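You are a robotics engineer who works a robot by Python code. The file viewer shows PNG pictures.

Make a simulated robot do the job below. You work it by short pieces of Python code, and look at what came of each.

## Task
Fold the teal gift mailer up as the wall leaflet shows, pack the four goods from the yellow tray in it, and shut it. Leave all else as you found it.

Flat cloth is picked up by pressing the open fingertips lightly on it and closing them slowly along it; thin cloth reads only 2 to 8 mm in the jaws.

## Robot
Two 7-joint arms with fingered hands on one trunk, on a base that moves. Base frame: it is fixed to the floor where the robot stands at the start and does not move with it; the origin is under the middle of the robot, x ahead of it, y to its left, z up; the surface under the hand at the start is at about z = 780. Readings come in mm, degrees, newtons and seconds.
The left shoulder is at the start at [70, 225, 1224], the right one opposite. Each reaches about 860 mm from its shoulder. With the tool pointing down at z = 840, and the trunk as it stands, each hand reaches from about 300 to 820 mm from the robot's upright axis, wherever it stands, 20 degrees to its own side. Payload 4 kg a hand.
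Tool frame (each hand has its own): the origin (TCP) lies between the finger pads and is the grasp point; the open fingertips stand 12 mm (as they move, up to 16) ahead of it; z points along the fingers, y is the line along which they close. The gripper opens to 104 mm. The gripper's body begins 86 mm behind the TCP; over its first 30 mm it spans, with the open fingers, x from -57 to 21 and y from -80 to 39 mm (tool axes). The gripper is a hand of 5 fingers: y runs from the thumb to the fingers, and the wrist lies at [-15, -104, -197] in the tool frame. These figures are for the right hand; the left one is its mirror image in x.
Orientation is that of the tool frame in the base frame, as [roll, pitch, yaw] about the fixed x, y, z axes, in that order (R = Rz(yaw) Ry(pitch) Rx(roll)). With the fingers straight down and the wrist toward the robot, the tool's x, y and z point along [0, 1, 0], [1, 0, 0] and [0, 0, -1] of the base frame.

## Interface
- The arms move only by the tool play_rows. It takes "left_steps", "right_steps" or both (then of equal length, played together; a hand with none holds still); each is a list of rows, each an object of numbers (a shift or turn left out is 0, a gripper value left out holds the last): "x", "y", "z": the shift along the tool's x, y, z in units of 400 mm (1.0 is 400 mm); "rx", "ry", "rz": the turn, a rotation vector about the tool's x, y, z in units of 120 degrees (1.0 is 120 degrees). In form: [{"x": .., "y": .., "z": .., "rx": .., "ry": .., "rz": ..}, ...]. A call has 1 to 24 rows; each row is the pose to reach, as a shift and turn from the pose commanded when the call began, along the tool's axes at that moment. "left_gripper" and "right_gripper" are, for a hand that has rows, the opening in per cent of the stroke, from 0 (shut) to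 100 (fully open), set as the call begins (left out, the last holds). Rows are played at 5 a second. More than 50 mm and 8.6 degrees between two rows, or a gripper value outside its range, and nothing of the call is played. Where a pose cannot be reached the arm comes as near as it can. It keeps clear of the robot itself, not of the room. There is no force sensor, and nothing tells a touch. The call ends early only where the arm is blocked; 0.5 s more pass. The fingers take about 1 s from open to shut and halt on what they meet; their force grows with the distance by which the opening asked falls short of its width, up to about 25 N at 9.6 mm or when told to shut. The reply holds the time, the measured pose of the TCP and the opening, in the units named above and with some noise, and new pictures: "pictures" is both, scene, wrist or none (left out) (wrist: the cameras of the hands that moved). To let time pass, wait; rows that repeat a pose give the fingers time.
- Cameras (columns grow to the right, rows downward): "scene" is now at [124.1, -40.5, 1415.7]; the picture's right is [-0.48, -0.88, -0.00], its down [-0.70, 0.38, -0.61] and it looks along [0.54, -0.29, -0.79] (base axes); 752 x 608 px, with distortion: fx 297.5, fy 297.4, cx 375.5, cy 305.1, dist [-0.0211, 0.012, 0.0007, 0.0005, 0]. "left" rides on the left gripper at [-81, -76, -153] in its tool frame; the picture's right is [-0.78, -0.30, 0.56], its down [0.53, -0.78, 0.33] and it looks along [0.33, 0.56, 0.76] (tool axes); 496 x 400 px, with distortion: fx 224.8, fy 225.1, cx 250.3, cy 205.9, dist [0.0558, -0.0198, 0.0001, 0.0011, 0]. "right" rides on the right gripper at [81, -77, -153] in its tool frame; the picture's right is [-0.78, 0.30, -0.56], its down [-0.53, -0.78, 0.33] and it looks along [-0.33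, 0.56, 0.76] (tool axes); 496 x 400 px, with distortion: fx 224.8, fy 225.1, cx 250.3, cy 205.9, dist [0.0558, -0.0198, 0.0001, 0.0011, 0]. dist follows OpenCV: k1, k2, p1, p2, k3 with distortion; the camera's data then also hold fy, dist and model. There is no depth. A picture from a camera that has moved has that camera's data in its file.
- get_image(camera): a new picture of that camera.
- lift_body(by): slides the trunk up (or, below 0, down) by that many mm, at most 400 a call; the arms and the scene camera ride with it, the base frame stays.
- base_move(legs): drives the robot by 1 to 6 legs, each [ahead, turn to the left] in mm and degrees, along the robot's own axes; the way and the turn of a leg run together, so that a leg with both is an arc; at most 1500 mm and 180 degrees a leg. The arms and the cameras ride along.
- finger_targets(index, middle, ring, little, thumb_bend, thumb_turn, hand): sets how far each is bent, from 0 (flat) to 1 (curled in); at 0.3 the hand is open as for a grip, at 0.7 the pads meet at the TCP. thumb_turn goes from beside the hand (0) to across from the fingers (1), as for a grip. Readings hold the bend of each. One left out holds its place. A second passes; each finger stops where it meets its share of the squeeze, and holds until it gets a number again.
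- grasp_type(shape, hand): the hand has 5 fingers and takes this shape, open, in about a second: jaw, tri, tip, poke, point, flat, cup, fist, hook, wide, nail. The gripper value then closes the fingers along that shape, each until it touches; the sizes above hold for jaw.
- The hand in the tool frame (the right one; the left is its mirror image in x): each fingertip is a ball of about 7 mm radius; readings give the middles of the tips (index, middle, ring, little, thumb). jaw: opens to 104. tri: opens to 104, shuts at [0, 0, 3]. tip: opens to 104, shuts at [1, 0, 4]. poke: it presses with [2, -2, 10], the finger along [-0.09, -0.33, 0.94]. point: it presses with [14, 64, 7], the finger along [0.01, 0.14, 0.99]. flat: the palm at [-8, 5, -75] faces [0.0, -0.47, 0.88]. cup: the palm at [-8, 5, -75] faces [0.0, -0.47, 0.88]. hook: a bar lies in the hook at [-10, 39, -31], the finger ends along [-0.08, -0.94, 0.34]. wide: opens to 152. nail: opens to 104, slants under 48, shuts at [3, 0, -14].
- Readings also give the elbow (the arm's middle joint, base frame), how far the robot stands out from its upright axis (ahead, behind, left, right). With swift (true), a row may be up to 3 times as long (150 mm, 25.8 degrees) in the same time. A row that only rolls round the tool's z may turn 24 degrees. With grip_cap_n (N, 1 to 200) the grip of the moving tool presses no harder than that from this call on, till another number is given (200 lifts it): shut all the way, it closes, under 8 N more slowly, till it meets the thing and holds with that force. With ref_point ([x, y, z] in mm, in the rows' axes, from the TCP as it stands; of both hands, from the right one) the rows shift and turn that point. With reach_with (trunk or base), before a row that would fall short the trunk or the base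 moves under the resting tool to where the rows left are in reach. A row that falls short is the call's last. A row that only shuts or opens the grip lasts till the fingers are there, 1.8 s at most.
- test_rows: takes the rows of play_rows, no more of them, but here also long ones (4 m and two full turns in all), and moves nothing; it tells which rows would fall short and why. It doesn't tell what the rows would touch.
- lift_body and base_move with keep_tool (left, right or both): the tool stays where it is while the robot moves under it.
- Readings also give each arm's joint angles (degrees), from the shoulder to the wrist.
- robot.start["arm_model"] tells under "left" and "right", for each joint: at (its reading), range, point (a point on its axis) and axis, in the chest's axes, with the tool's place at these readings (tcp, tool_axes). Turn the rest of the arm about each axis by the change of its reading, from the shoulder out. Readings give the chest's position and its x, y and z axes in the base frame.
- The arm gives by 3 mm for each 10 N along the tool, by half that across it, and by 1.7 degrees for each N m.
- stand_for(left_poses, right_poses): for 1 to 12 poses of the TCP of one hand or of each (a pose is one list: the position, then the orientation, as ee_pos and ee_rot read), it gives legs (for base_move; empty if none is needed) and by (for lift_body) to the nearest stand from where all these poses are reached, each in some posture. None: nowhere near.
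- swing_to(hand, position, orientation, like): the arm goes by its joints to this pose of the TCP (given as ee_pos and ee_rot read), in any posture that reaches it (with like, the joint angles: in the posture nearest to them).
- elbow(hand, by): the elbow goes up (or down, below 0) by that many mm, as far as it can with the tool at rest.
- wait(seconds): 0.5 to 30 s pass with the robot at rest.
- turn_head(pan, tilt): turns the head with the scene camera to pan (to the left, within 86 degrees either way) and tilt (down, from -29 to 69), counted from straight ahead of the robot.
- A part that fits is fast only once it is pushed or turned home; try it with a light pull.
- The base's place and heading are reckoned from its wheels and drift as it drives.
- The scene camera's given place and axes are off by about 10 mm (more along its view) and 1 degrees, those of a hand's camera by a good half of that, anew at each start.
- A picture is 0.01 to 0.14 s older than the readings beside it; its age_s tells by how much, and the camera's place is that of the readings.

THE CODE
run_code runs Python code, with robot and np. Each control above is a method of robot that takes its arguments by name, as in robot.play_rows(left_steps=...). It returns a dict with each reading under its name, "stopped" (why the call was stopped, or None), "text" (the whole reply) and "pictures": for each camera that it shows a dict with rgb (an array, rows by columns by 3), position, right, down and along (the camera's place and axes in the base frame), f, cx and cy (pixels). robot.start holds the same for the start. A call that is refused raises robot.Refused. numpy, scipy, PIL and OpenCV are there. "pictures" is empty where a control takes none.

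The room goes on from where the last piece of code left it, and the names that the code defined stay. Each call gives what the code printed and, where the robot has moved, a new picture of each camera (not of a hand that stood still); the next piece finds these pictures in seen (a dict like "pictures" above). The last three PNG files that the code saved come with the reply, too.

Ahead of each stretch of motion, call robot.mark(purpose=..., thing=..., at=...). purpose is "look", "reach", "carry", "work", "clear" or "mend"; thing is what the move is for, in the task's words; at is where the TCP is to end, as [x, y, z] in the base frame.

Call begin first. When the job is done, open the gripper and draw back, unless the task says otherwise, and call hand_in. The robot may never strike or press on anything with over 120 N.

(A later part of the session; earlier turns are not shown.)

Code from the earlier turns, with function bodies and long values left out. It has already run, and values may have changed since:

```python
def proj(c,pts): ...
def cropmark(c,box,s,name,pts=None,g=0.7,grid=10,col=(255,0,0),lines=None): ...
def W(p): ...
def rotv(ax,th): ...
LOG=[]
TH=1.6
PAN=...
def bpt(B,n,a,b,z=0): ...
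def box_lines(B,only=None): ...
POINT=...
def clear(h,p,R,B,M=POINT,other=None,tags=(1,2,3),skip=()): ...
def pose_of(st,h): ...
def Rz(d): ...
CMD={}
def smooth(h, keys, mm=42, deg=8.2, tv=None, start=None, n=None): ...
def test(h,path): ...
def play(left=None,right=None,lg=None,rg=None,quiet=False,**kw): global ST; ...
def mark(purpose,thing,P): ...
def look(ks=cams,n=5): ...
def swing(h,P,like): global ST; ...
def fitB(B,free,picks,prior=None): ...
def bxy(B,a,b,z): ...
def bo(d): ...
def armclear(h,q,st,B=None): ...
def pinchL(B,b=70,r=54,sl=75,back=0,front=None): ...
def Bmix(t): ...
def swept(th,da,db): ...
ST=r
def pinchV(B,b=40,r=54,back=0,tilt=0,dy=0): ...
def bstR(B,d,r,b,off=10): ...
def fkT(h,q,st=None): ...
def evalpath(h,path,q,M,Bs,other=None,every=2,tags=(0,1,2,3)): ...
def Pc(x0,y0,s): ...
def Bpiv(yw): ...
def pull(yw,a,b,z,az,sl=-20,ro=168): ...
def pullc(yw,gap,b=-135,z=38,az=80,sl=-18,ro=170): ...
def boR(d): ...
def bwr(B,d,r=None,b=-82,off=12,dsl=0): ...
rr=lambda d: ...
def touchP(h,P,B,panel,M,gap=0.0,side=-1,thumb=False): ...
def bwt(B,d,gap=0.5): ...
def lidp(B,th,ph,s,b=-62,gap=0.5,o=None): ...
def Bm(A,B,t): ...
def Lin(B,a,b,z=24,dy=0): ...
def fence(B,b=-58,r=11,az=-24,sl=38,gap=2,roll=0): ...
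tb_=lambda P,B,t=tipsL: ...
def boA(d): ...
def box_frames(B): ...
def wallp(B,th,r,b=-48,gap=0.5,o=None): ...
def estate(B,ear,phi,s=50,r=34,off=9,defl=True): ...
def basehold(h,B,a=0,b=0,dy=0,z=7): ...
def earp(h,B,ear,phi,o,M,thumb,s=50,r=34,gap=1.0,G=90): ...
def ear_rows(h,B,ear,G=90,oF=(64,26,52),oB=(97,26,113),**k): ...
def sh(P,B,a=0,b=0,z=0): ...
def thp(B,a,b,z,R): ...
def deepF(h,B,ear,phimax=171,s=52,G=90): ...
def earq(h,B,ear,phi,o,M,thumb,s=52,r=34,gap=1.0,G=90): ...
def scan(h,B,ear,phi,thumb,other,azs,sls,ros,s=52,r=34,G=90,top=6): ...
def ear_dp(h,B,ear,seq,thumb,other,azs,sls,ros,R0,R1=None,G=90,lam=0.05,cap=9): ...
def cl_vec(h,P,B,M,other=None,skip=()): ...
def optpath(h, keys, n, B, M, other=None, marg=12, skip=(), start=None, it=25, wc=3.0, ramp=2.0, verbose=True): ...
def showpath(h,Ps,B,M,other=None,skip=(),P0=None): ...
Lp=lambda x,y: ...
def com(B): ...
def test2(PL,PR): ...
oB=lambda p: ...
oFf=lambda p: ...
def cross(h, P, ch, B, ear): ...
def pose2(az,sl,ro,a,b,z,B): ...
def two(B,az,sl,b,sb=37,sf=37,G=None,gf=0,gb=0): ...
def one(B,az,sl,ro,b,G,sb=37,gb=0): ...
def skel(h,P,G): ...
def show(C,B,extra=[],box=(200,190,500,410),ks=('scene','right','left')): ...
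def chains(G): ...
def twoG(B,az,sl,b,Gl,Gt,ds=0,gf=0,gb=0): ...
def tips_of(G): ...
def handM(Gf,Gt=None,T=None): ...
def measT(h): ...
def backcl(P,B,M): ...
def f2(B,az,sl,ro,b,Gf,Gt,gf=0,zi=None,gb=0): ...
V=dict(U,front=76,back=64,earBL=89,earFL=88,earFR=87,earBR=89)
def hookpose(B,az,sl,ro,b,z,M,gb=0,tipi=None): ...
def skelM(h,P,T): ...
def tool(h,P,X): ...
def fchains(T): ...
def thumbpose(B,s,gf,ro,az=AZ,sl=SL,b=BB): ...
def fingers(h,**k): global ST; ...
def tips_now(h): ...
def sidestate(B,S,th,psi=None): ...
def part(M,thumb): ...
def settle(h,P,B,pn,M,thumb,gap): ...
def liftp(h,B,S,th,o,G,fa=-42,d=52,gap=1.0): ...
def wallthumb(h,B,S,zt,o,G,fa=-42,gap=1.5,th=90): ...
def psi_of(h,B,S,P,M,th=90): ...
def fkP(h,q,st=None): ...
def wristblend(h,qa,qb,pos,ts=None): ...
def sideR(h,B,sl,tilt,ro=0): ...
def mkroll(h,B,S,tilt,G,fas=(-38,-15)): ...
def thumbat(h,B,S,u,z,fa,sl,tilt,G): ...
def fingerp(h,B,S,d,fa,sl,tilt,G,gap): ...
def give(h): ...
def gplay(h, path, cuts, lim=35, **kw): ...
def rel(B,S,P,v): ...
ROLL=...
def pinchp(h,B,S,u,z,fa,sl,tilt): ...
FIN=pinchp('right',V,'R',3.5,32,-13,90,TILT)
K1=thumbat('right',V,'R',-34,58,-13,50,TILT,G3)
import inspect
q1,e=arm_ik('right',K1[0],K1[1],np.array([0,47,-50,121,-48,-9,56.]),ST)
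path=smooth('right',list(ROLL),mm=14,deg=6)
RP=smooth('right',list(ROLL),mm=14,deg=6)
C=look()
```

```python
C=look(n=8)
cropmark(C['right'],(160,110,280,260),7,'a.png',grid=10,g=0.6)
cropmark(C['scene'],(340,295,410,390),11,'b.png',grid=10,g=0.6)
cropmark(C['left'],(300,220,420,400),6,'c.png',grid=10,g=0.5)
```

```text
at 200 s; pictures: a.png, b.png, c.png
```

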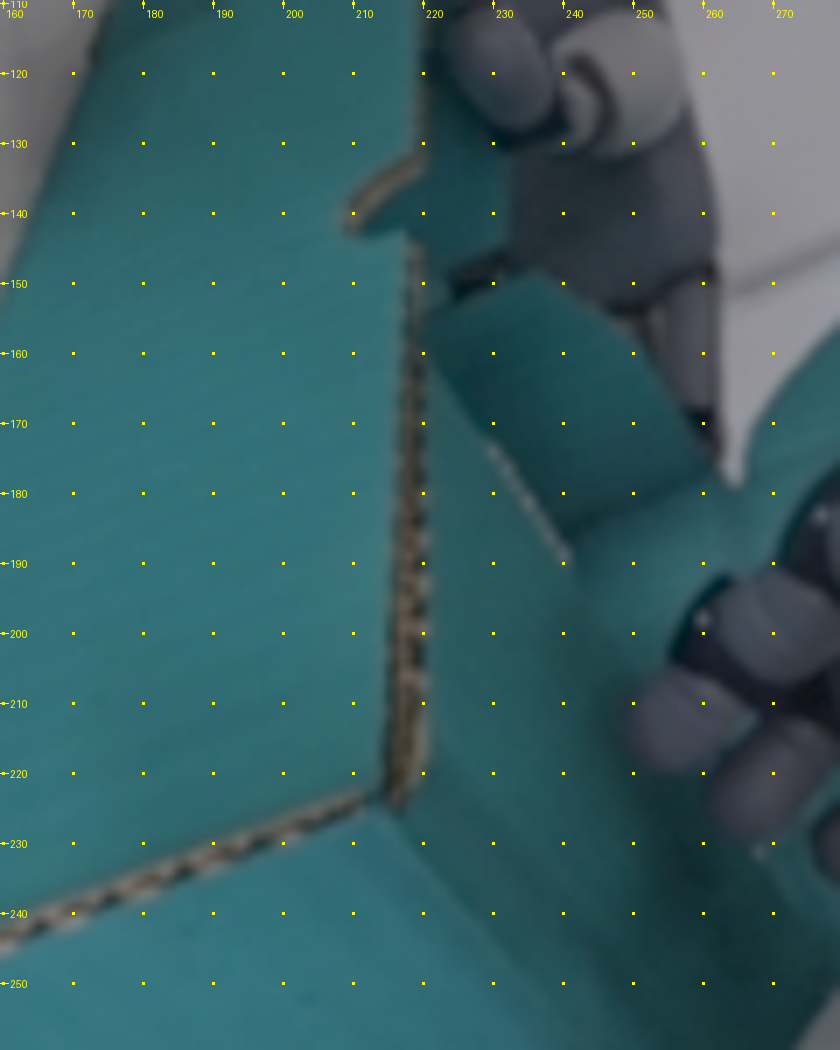

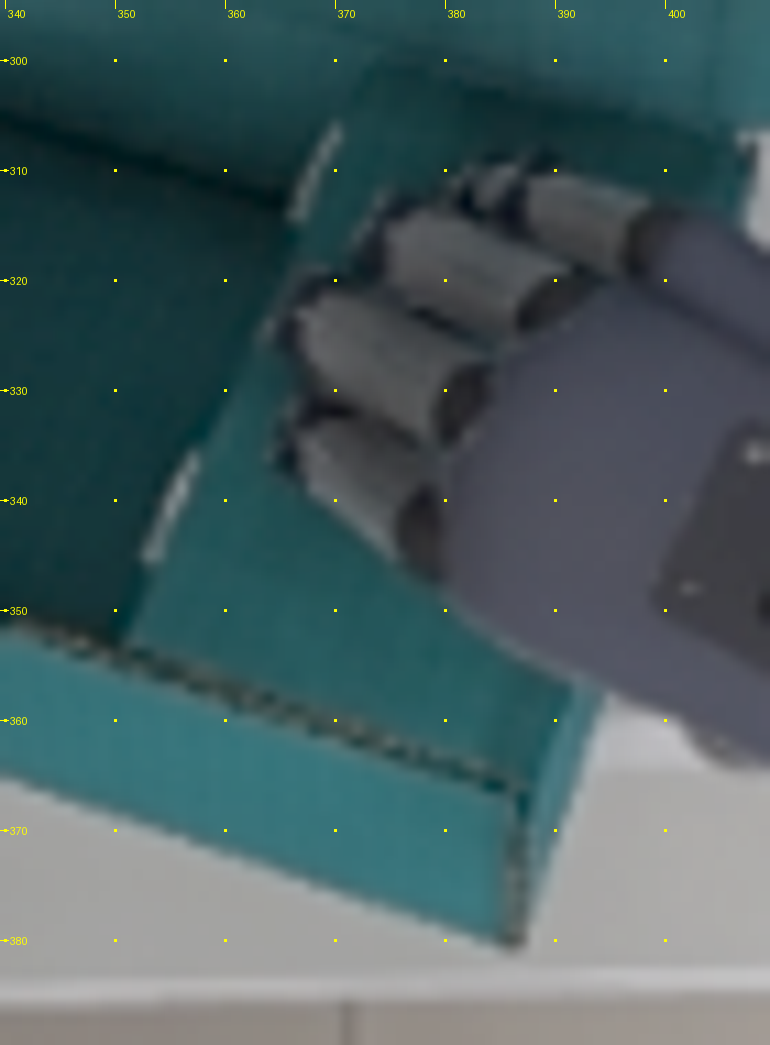

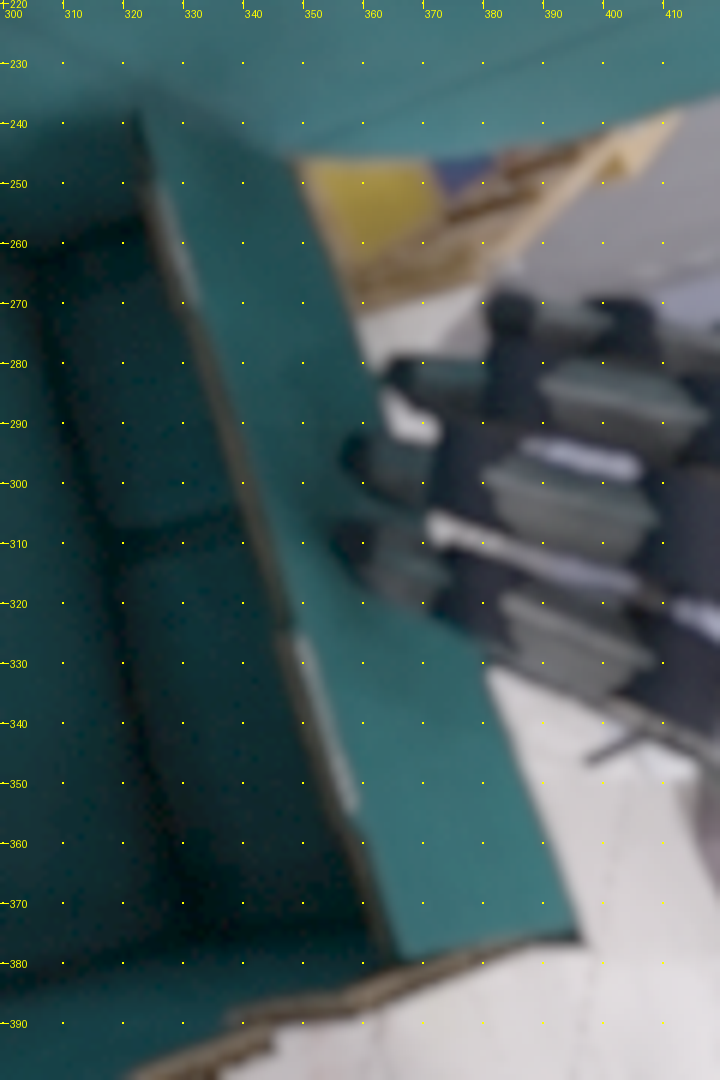

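```python
picks=[(C['right'],'inR',(-67.5,-268.5),(219,158.5)),(C['right'],'inR',(-71,-196),(217.5,217)),(C['right'],'outR',(-74.5,-189),(212.5,223)),
(C['left'],'inR',(67.5,-268.5),(322.5,237)),(C['left'],'inR',(-67.5,-268.5),(364.5,381)),(C['left'],'inR',(71,-196),(347,246)),(C['left'],'inR',(-71,-196),(396,377)),
(C['scene'],'inR',(67.5,-268.5),(372.5,299.8)),(C['scene'],'inR',(-67.5,-268.5),(350.5,353.5))]
Bf=fitB(dict(V,outR=92,rimR=50,inR=45),['outR','rimR','inR'],picks)
for ab in [(-71,-196),(-67.5,-268.5)]: print(rel(V,'R',(bpt(Bf,'inR',*ab),np.eye(3)),np.zeros(3)))
print(rel(V,'R',(bpt(Bf,'front',-149,-111),np.eye(3)),np.zeros(3)))
print(ST['left_bend'],ST['left_fingertips'],give('left'),pose_of(ST,'left')[0]-CMD['left'][0])
P=pose_of(ST,'right'); T=tips_now('right') if 'tips_now' in globals() else None
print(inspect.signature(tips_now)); print(T)
for t in ST['right_fingertips']: print((Rz(V['yaw']).T@(P[0]+P[1]@np.array(t)-bxy(V,0,-113,0))).round(1))
P=pose_of(ST,'left')
for t in ST['left_fingertips']: print('L',(Rz(V['yaw']).T@(P[0]+P[1]@np.array(t)-bxy(V,0,0,0))).round(1))
```

```text
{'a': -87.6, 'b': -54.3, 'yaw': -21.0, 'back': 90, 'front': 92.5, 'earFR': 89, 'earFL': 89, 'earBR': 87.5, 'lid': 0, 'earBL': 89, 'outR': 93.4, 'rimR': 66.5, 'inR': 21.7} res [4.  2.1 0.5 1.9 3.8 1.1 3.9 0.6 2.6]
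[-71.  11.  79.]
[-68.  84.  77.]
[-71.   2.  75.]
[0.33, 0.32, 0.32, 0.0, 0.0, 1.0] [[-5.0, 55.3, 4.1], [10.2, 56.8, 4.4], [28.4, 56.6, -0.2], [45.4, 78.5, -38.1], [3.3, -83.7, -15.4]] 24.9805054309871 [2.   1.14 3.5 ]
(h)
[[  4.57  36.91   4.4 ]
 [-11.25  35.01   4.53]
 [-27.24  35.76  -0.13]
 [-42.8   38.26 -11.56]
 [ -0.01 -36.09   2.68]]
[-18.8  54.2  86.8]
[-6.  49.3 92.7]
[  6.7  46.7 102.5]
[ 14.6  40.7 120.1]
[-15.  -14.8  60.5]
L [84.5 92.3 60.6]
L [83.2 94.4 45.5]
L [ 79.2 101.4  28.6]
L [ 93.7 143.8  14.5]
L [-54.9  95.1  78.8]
at 200 s; pictures: scene
```

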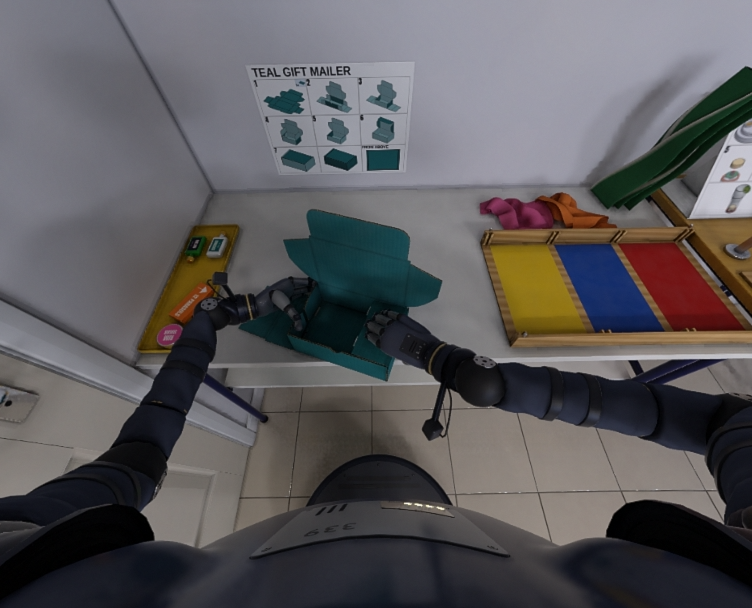

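```python
def rotabout(P,pt,axis,deg):
    Rr=rotv(np.asarray(axis,float)/np.linalg.norm(axis),np.radians(deg)); return (pt+Rr@(P[0]-pt),Rr@P[1])
LH0=CMD['left']
pv=bxy(V,84,93,53); ax=Rz(V['yaw'])@np.array([0,1,0.])
LH1=rotabout(LH0,pv,ax,1.8)
th=np.array([3.3,-83.7,-15.4]); print((LH1[0]+LH1[1]@th)-(LH0[0]+LH0[1]@th))
Pa=pose_of(ST,'right'); R1=(CMD['right'][0]+np.array([0,0,5.]),CMD['right'][1])
mark('work','front wall of the mailer',LH1)
play(left=[LH1],right=[R1])
print(give('left'),give('right'))
C=look(n=6)
cropmark(C['right'],(160,110,280,260),7,'a.png',grid=10,g=0.6)
cropmark(C['scene'],(280,285,410,390),7,'b.png',grid=10,g=0.6)
cropmark(C['left'],(200,220,420,400),4,'c.png',grid=10,g=0.5)
```

```text
[ 0.69 -0.26  4.4 ]
stopped: None t 200.3 chest z 1223.2
  left tcp [-27.9  19.4 844. ] off [1.9 1.2 1.8] 0.3 deg w 124.3 idx [ 24.5   1.7 837.7] thumb [-104.3   53.7  858.4] elbow [-385.  247.  933.] 
     q [13.7, 24.6, -12.2, 73.2, 104.3, -62.7, 2.9] bend [0.34, 0.32, 0.32, 0.0, 0.0, 1.0]
  right tcp [-136.8 -134.7  856.1] off [-0.3  1.3 -1.1] 0.4 deg w 56.2 idx [-127.7 -101.   864.3] thumb [-146.8 -165.8  839.8] elbow [-353. -562. 1016.] 
     q [31.8, 46.2, -79.4, 125.8, -14.0, -37.0, 33.0] bend [0.48, 0.48, 0.48, 0.48, 0.49, 1.0]
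15.912978131311146 10.117990334613864
at 200 s; pictures: scene, a.png, b.png, c.png
```

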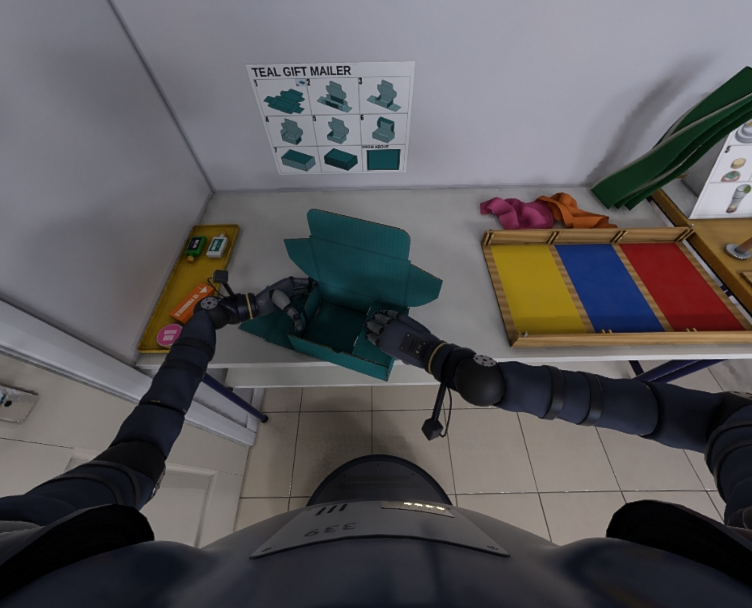

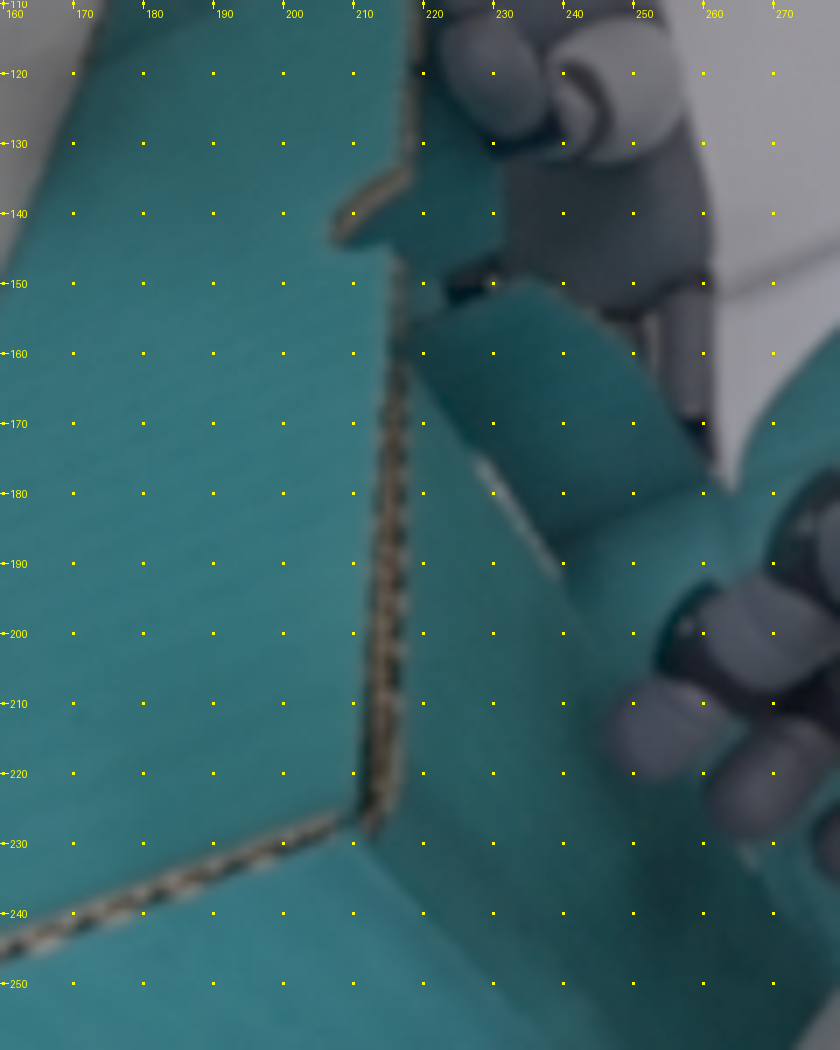

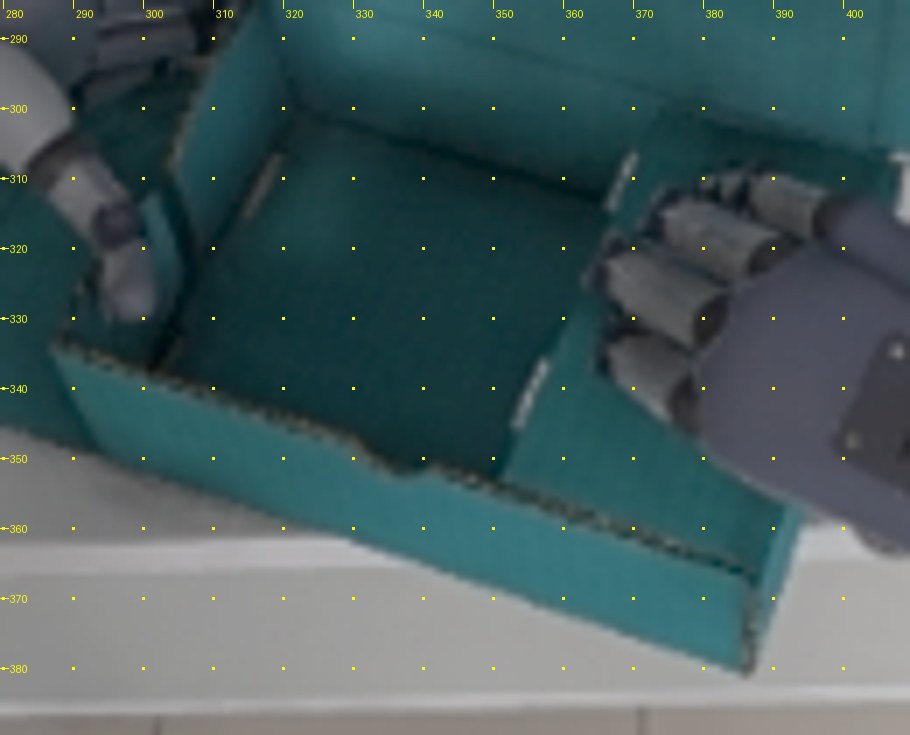

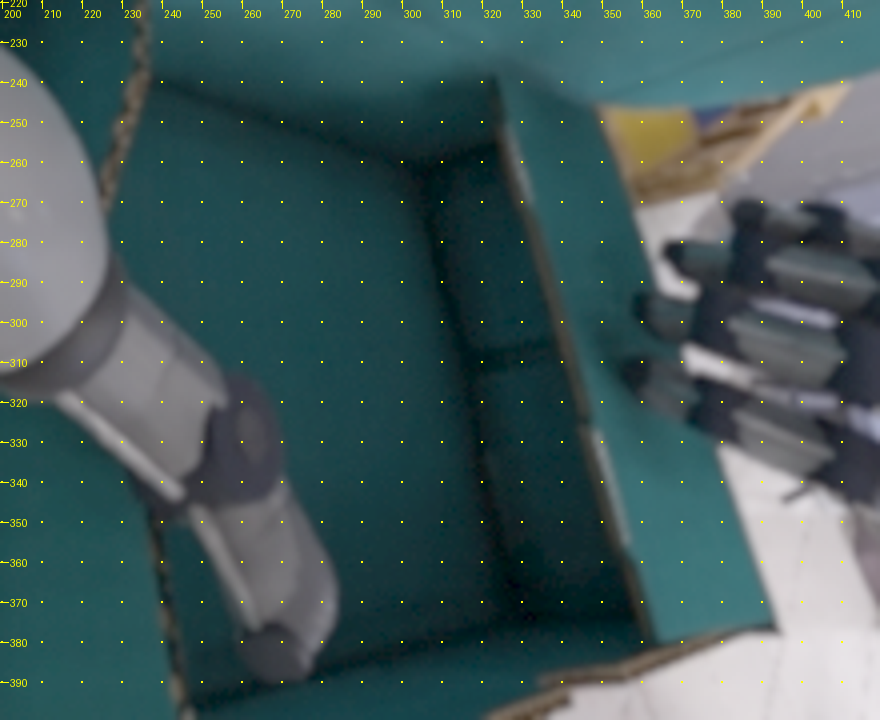

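```python
LH2=rotabout(LH0,pv,ax,3.5)
mark('work','front wall of the mailer',LH2)
play(left=[LH2])
print(give('left'),give('right'))
C0=C; C=look(n=6)
cropmark(C['right'],(160,110,280,260),7,'a.png',grid=10,g=0.6)
cropmark(C['scene'],(280,285,410,390),7,'b.png',grid=10,g=0.6)
cropmark(C['left'],(200,220,420,400),4,'c.png',grid=10,g=0.5)
```

```text
stopped: None t 201.0 chest z 1223.3
  left tcp [-27.6  19.4 844.5] off [1.9 1.4 0.7] 0.5 deg w 124.2 idx [ 24.6   2.  836.5] thumb [-104.2   54.3  857.8] elbow [-381.  251.  936.] 
     q [13.9, 25.3, -13.0, 74.1, 103.2, -62.3, 5.7] bend [0.34, 0.32, 0.32, 0.0, 0.0, 1.0]
12.043804842220622 10.45608529550268
at 201 s; pictures: scene, a.png, b.png, c.png
```

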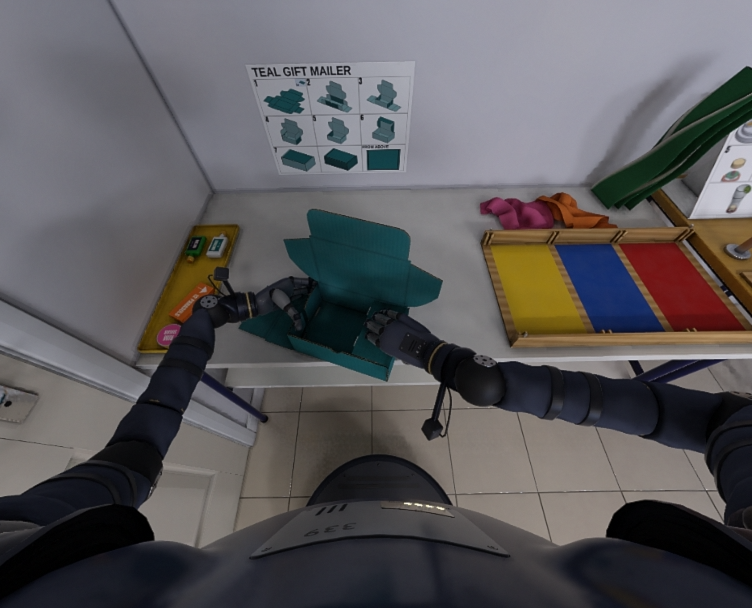

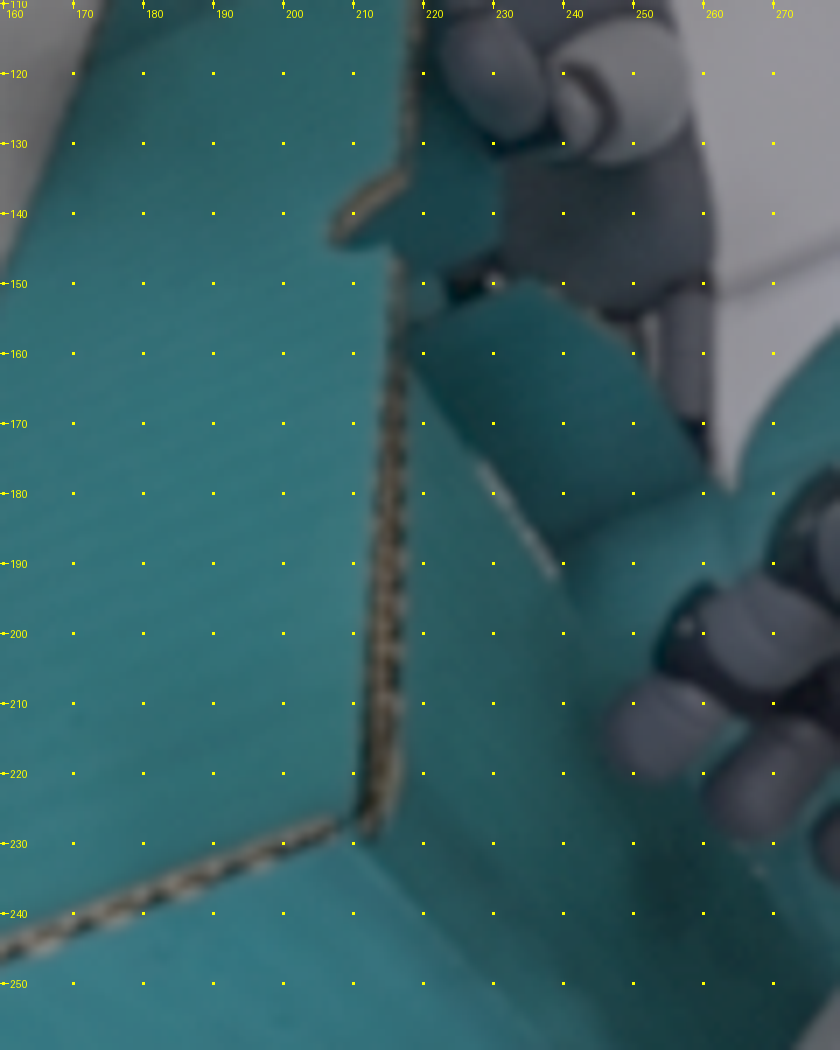

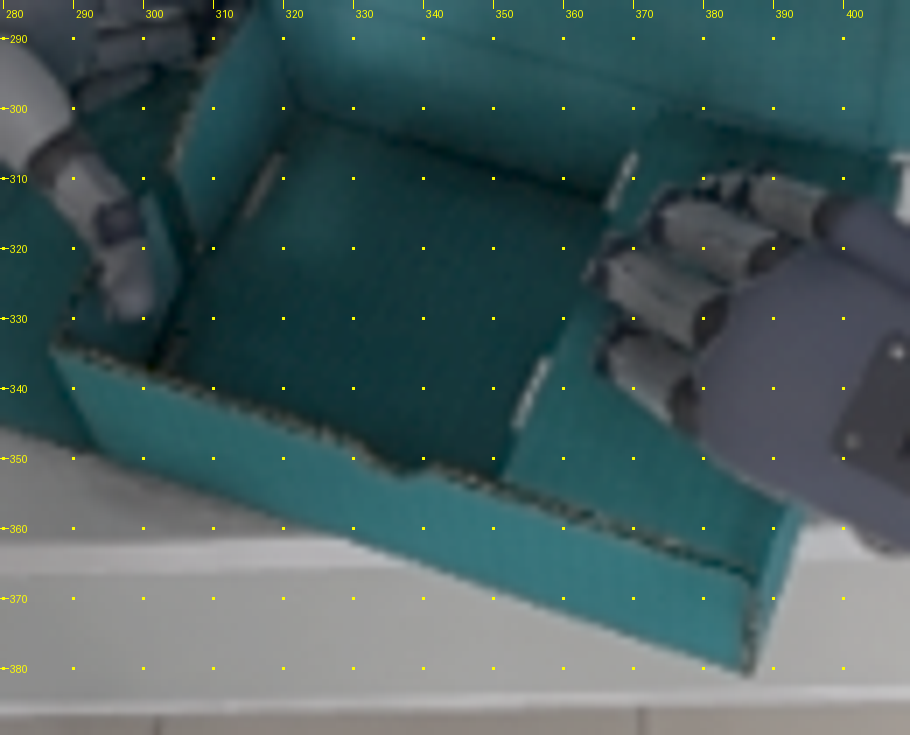

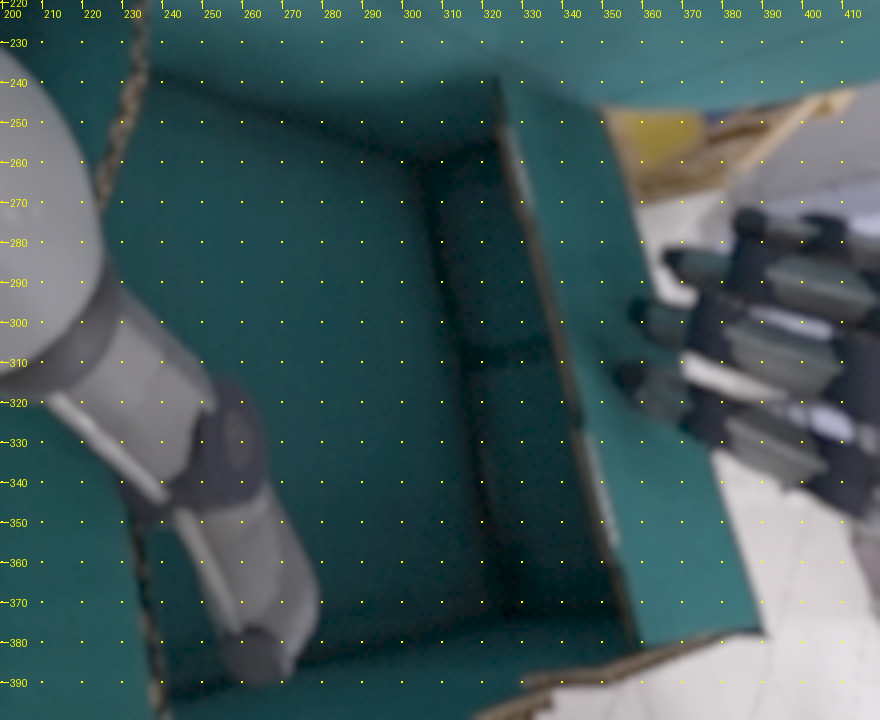

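```python
print(ST['left_fingertips'],ST['right_fingertips'])
import cv2
def shiftof(c0,c1,box):
    x0,y0,x1,y1=box
    a=c0['rgb'].astype(np.float32).mean(2); b=c1['rgb'].astype(np.float32).mean(2)
    best=None
    out=[]
    for dy in np.arange(-3,3.01,0.1):
        M=np.float32([[1,0,0],[0,1,-dy]]); bb=cv2.warpAffine(b,M,(b.shape[1],b.shape[0]),flags=cv2.INTER_CUBIC)
        e=bb[y0:y1,x0:x1]-a[y0:y1,x0:x1]; out.append((e.std(),dy))
    return min(out)
print('front top',shiftof(C0['scene'],C['scene'],(305,336,340,356)))
print('front bottom',shiftof(C0['scene'],C['scene'],(305,352,360,378)))
for f in (90,91,92,93): print(f,proj(C['scene'],W(bpt(dict(V,front=f),'front',-149,30)))[0].round(2))
show(C,dict(V,front=91,outR=91,rimR=60,inR=32),box=(270,280,420,390),ks=('right',))
cropmark(C['scene'],(280,285,410,390),7,'b.png',grid=0,g=0.6,lines=box_lines(dict(V,front=91,outR=91,rimR=60,inR=32)))
```

```text
[[-5.0, 55.3, 4.1], [10.2, 56.8, 4.4], [28.4, 56.6, -0.2], [45.4, 78.5, -38.1], [7.9, -83.5, -15.2]] [[7.0, 35.7, 4.1], [-10.7, 35.2, 3.5], [-26.7, 36.6, 0.6], [-42.4, 38.0, -12.0], [-0.5, -36.3, 2.7]]
front top (np.float32(1.5135908), np.float64(0.10000000000000275))
front bottom (np.float32(1.2910756), np.float64(2.6645352591003757e-15))
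90 [321.6  345.68]
91 [321.87 345.14]
92 [322.15 344.6 ]
93 [322.42 344.08]
at 201 s; pictures: r.png, b.png
```

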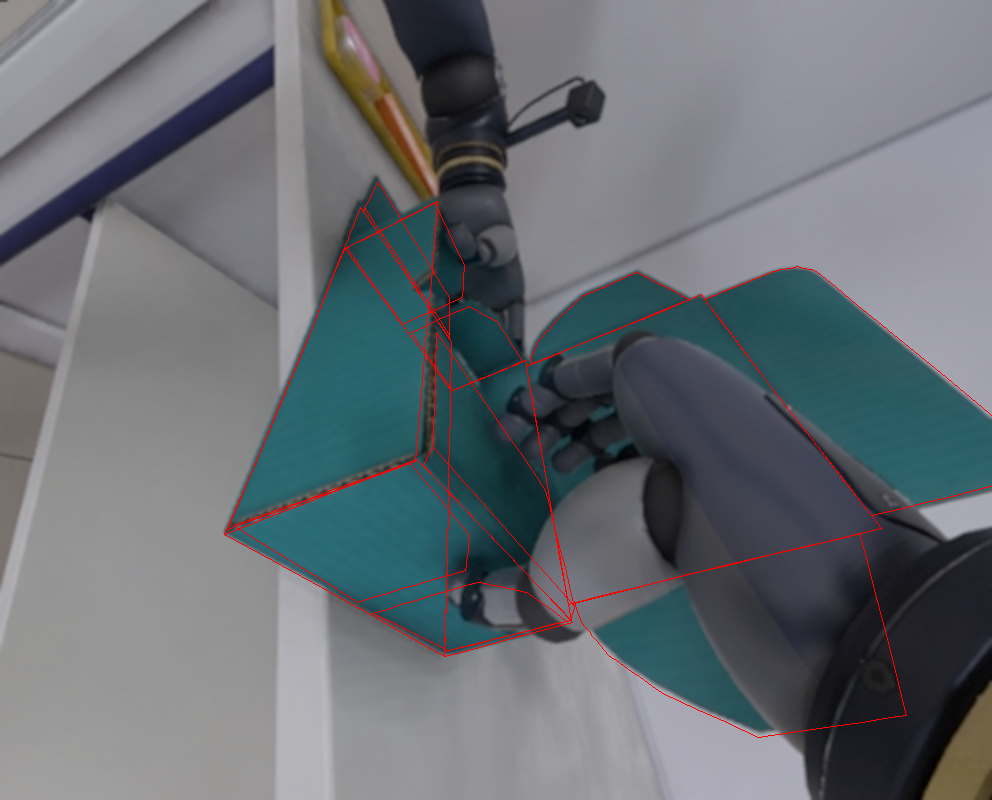

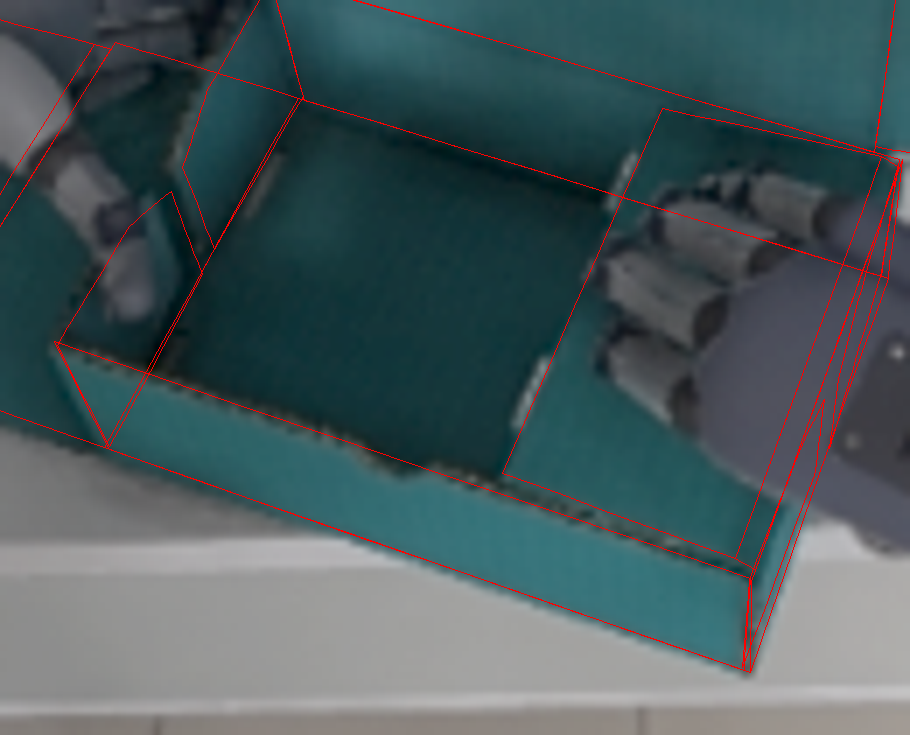

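```python
import re
last=None
for i,t in enumerate(LOG[-45:]):
    m=re.search(r'left[ _]fingertips[^\[]*(\[\[.*?\]\])',t); tm=re.search(r'time[_ ]s?[^\d]*([\d.]+)',t)
    if m and m.group(1)!=last: print(i,tm.group(1) if tm else None,m.group(1)); last=m.group(1)
print(LOG[-1])
```

```text
0 108.3 [[-5.3, 5.6, 3.9], [10.8, 3.3, 4.4], [27.1, -0.2, 0.0], [43.7, 3.1, -11.7], [0.6, -7.6, 2.2]]
1 109.4 [[-5.8, 31.3, 4.2], [11.0, 28.9, 4.1], [27.5, 27.9, 0.0], [44.0, 31.4, -10.8], [0.9, -32.0, 2.8]]
2 111.0 [[-5.2, 55.9, 3.0], [11.2, 58.5, 4.0], [26.9, 59.6, 0.4], [42.8, 56.2, -18.6], [0.8, -59.3, 2.0]]
3 113.3 [[-5.2, 55.9, 3.0], [10.4, 57.5, 3.4], [26.9, 59.6, 0.4], [42.8, 56.2, -18.6], [0.8, -59.3, 2.0]]
4 116.2 [[-5.2, 55.9, 3.0], [10.9, 59.2, 3.8], [26.9, 59.6, 0.4], [42.8, 56.2, -18.6], [0.2, -60.4, 0.5]]
5 119.6 [[-5.2, 55.9, 3.0], [10.9, 59.2, 3.8], [26.9, 59.6, 0.4], [42.8, 56.2, -18.6], [-0.5, -59.3, 1.9]]
6 121.9 [[-5.2, 55.9, 3.0], [10.9, 59.2, 3.8], [26.9, 59.6, 0.4], [42.8, 56.2, -18.6], [-1.0, -59.1, 2.6]]
8 126.8 [[-5.2, 55.9, 3.0], [10.1, 58.0, 4.1], [26.9, 59.6, 0.4], [42.8, 56.2, -18.6], [-1.0, -59.1, 2.6]]
9 129.5 [[-5.2, 55.9, 3.0], [11.6, 58.7, 3.8], [26.9, 59.6, 0.4], [42.8, 56.2, -18.6], [-1.0, -59.1, 2.6]]
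10 131.9 [[-5.2, 55.9, 3.0], [11.6, 58.7, 3.8], [28.7, 58.9, 1.3], [42.8, 56.2, -18.6], [-1.0, -59.1, 2.6]]
11 133.8 [[-5.2, 55.9, 3.0], [11.6, 58.7, 3.8], [27.4, 60.4, 0.2], [42.8, 56.2, -18.6], [0.4, -59.5, 2.2]]
13 136.6 [[-5.2, 55.9, 3.0], [11.6, 58.7, 3.8], [27.6, 59.9, -0.2], [42.8, 56.2, -18.6], [0.4, -59.5, 2.2]]
15 140.5 [[-5.9, 45.0, 4.5], [11.2, 45.4, 4.4], [27.7, 46.5, 0.5], [42.1, 47.1, -13.9], [0.3, -47.6, 2.5]]
16 143.3 [[-5.9, 45.0, 4.5], [11.2, 45.4, 4.4], [27.7, 46.5, 0.5], [42.1, 47.1, -13.9], [-0.1, -45.4, 3.6]]
23 160.2 [[-6.3, 44.0, 3.8], [11.2, 45.4, 4.4], [28.0, 43.8, 0.7], [42.1, 47.1, -13.9], [-0.1, -45.4, 3.6]]
24 164.0 [[-6.3, 44.0, 3.8], [11.2, 45.4, 4.4], [27.6, 45.1, 0.5], [42.1, 47.1, -13.9], [-0.1, -45.4, 3.6]]
25 166.5 [[-6.3, 44.0, 3.8], [11.2, 45.4, 4.4], [27.6, 45.1, 0.5], [42.1, 47.1, -13.9], [-2.1, -44.1, 3.0]]
26 169.2 [[-6.9, 63.4, 1.2], [11.4, 63.4, 1.3], [28.0, 63.6, -2.0], [43.4, 61.1, -22.2], [-0.4, -63.8, -1.1]]
28 172.0 [[-5.8, 45.1, 4.0], [10.8, 45.8, 4.2], [27.3, 45.4, -0.1], [42.7, 51.0, -16.0], [-0.8, -50.1, 3.2]]
29 173.1 [[-5.6, 15.0, 2.5], [10.9, 22.2, 2.0], [27.2, 28.8, 0.0], [42.3, 56.8, -19.6], [-2.1, -11.6, -1.4]]
30 175.3 [[-6.1, 76.1, -9.6], [10.9, 75.2, -7.8], [27.3, 77.3, -11.3], [44.5, 72.1, -31.3], [0.0, -78.2, -9.3]]
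31 177.5 [[-6.7, 82.9, -14.6], [10.7, 82.6, -13.1], [26.2, 82.9, -17.1], [45.4, 78.5, -38.1], [-4.1, -84.0, -15.2]]
32 179.1 [[-5.7, 83.2, -14.4], [10.7, 82.6, -13.1], [27.5, 84.9, -17.2], [45.4, 78.5, -38.1], [0.5, -83.2, -15.2]]
33 180.2 [[-8.1, 74.4, -4.7], [11.0, 62.8, 0.8], [28.1, 63.1, -2.3], [45.4, 78.5, -38.1], [2.1, -80.1, -12.3]]
34 184.8 [[-6.6, 63.0, 0.2], [10.2, 56.8, 4.4], [27.5, 53.9, 1.9], [45.4, 78.5, -38.1], [1.8, -83.4, -15.5]]
35 187.0 [[-6.6, 63.0, 0.2], [10.2, 56.8, 4.4], [27.5, 53.9, 1.9], [45.4, 78.5, -38.1], [3.0, -83.0, -15.0]]
36 190.1 [[-6.6, 63.0, 0.2], [10.2, 56.8, 4.4], [27.0, 59.7, -1.3], [45.4, 78.5, -38.1], [3.1, -81.6, -13.4]]
37 190.8 [[-5.6, 56.5, 2.5], [10.2, 56.8, 4.4], [28.4, 56.6, -0.2], [45.4, 78.5, -38.1], [1.6, -81.9, -13.7]]
38 193.0 [[-5.0, 55.3, 4.1], [10.2, 56.8, 4.4], [28.4, 56.6, -0.2], [45.4, 78.5, -38.1], [3.3, -83.7, -15.4]]
43 200.3 [[-5.0, 55.3, 4.1], [10.2, 56.8, 4.4], [28.4, 56.6, -0.2], [45.4, 78.5, -38.1], [4.0, -83.5, -15.1]]
44 201.0 [[-5.0, 55.3, 4.1], [10.2, 56.8, 4.4], [28.4, 56.6, -0.2], [45.4, 78.5, -38.1], [7.9, -83.5, -15.2]]
time_s: 201.0
left_ee_pos: [531.6, -249.0, 844.5]
left_ee_rot: [-127.3, 74.0, 105.7]
left_grip_width: 124.2
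left_shape: fingers
left_bend: [0.34, 0.32, 0.32, 0.0, 0.0, 1.0]
left_fingertips: [[-5.0, 55.3, 4.1], [10.2, 56.8, 4.4], [28.4, 56.6, -0.2], [45.4, 78.5, -38.1], [7.9, -83.5, -15.2]]
left_joint angles: [13.9, 25.3, -13.0, 74.1, 103.2, -62.3, 5.7]
left_elbow: [294.1, 100.8, 935.9]
right_ee_pos: [371.7, -349.3, 856.2]
right_ee_rot: [154.1, 25.6, 124.8]
right_grip_width: 55.9
right_shape: jaw
right_bend: [0.48, 0.48, 0.48, 0.48, 0.49, 1.0]
right_fingertips: [[7.0, 35.7, 4.1], [-10.7, 35.2, 3.5], [-26.7, 36.6, 0.6], [-42.4, 38.0, -12.0], [-0.5, -36.3, 2.7]]
right_joint angles: [31.7, 46.2, -79.3, 125.8, -14.1, -36.9, 33.1]
right_elbow: [8.3, -661.0, 1016.2]
left joints allow a turn about the tool's z of: [60.0, -130.0]
trunk travel left (down, up): [-718.0, 222.0]
robot x, y, heading: [1.7, -165.1, -23.3]
stands out: [605.0, 270.0, 431.0, 518.0]
chest position: [1.6, -167.1, 1223.3]
chest axes: [[0.9188, -0.3947, 0.0002], [0.3947, 0.9188, 0.0001], [-0.0002, -0.0001, 1.0]]
head pan, tilt: [0.0, 56.0]
at 201 s; pictures: none, as the robot has not moved
```

```python
LH3=rotabout(LH0,pv,ax,5.5)
print(clear('left',*LH3,dict(V),M=skelM(tips_now('left')) if False else POINT) if False else '')
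mark('work','front wall of the mailer',LH3)
play(left=[LH3])
print(give('left'),give('right'),ST['left_fingertips'])
C1=C; C=look(n=6)
print('front top',shiftof(C0['scene'],C['scene'],(305,336,340,356)))
print('front bottom',shiftof(C0['scene'],C['scene'],(305,352,360,378)))
cropmark(C['right'],(160,110,280,260),7,'a.png',grid=10,g=0.6)
cropmark(C['scene'],(280,285,410,390),7,'b.png',grid=10,g=0.6)
cropmark(C['left'],(200,220,420,400),4,'c.png',grid=10,g=0.5)
```

```text
stopped: None t 202.4 chest z 1222.9
  left tcp [-28.8  19.1 846.6] off [0.3 1.3 0.8] 0.3 deg w 124.3 idx [ 23.2   1.8 837.1] thumb [-104.    53.9  860.5] elbow [-382.  253.  937.] 
     q [13.9, 26.0, -13.5, 75.1, 102.4, -62.0, 8.1] bend [0.34, 0.32, 0.32, 0.0, 0.0, 1.0]
6.269878069299985 11.800583804601494 [[-5.0, 55.3, 4.1], [10.2, 56.8, 4.4], [28.5, 57.2, 1.3], [45.4, 78.5, -38.1], [9.2, -82.1, -15.2]]
front top (np.float32(2.5367208), np.float64(0.6000000000000032))
front bottom (np.float32(3.631301), np.float64(0.30000000000000293))
at 202 s; pictures: scene, a.png, b.png, c.png
```

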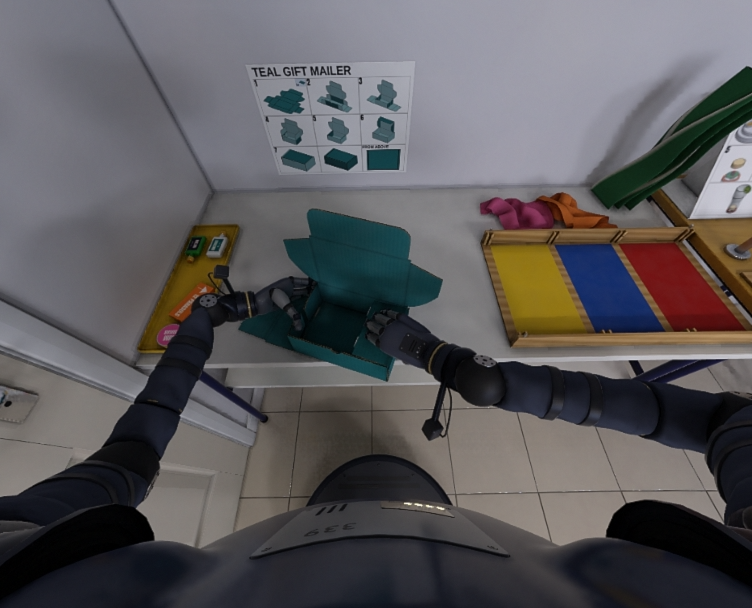

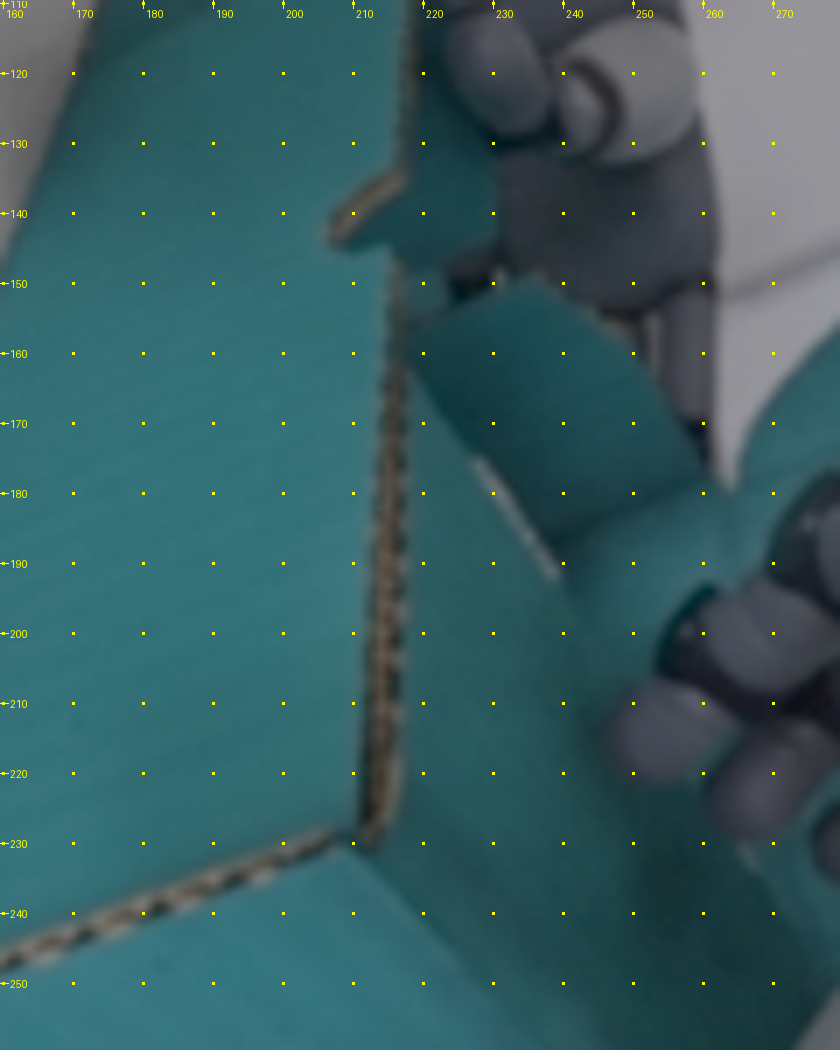

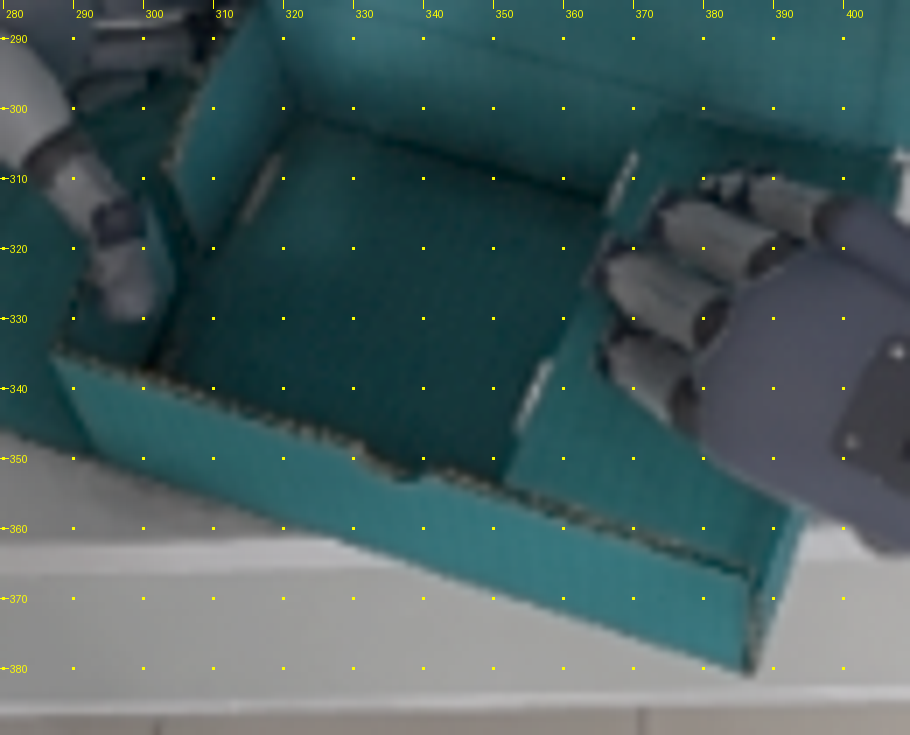

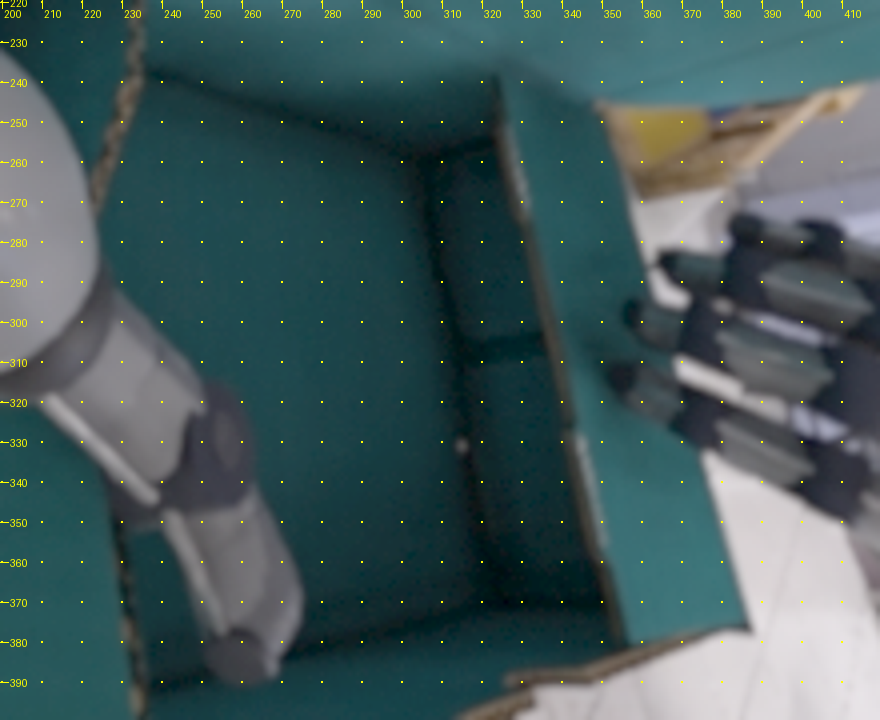

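```python
mark('work','right inner wall of the mailer',RP[5])
ok=gplay('right',[RP[4],RP[5]],[1],lim=24)
C=look(n=6)
cropmark(C['right'],(160,110,280,260),7,'a.png',grid=10,g=0.6)
cropmark(C['scene'],(280,285,410,390),7,'b.png',grid=10,g=0.6)
cropmark(C['left'],(200,220,420,400),4,'c.png',grid=10,g=0.5)
```

```text
stopped: None t 203.1 chest z 1222.9
  right tcp [-136.9 -134.6  855.4] off [-0.4  1.5  3.2] 0.8 deg w 56.3 idx [-127.1 -101.4  864.8] thumb [-146.8 -165.5  838.9] elbow [-354. -561. 1015.] 
     q [31.0, 46.2, -79.0, 125.3, -15.1, -35.8, 33.5] bend [0.49, 0.48, 0.48, 0.48, 0.49, 1.0]
   force est 18 N after row 1
stopped: None t 203.8 chest z 1223.0
  right tcp [-135.3 -133.6  847.4] off [ 0.8  1.1 -1.3] 0.3 deg w 56.8 idx [-126.4  -99.8  851.9] thumb [-145.8 -165.9  834.4] elbow [-333. -550. 1020.] 
     q [36.1, 43.9, -82.5, 125.4, -7.3, -42.9, 28.3] bend [0.48, 0.48, 0.48, 0.48, 0.48, 1.0]
   force est 9 N after row 2
at 204 s; pictures: scene, right, a.png, b.png, c.png
```

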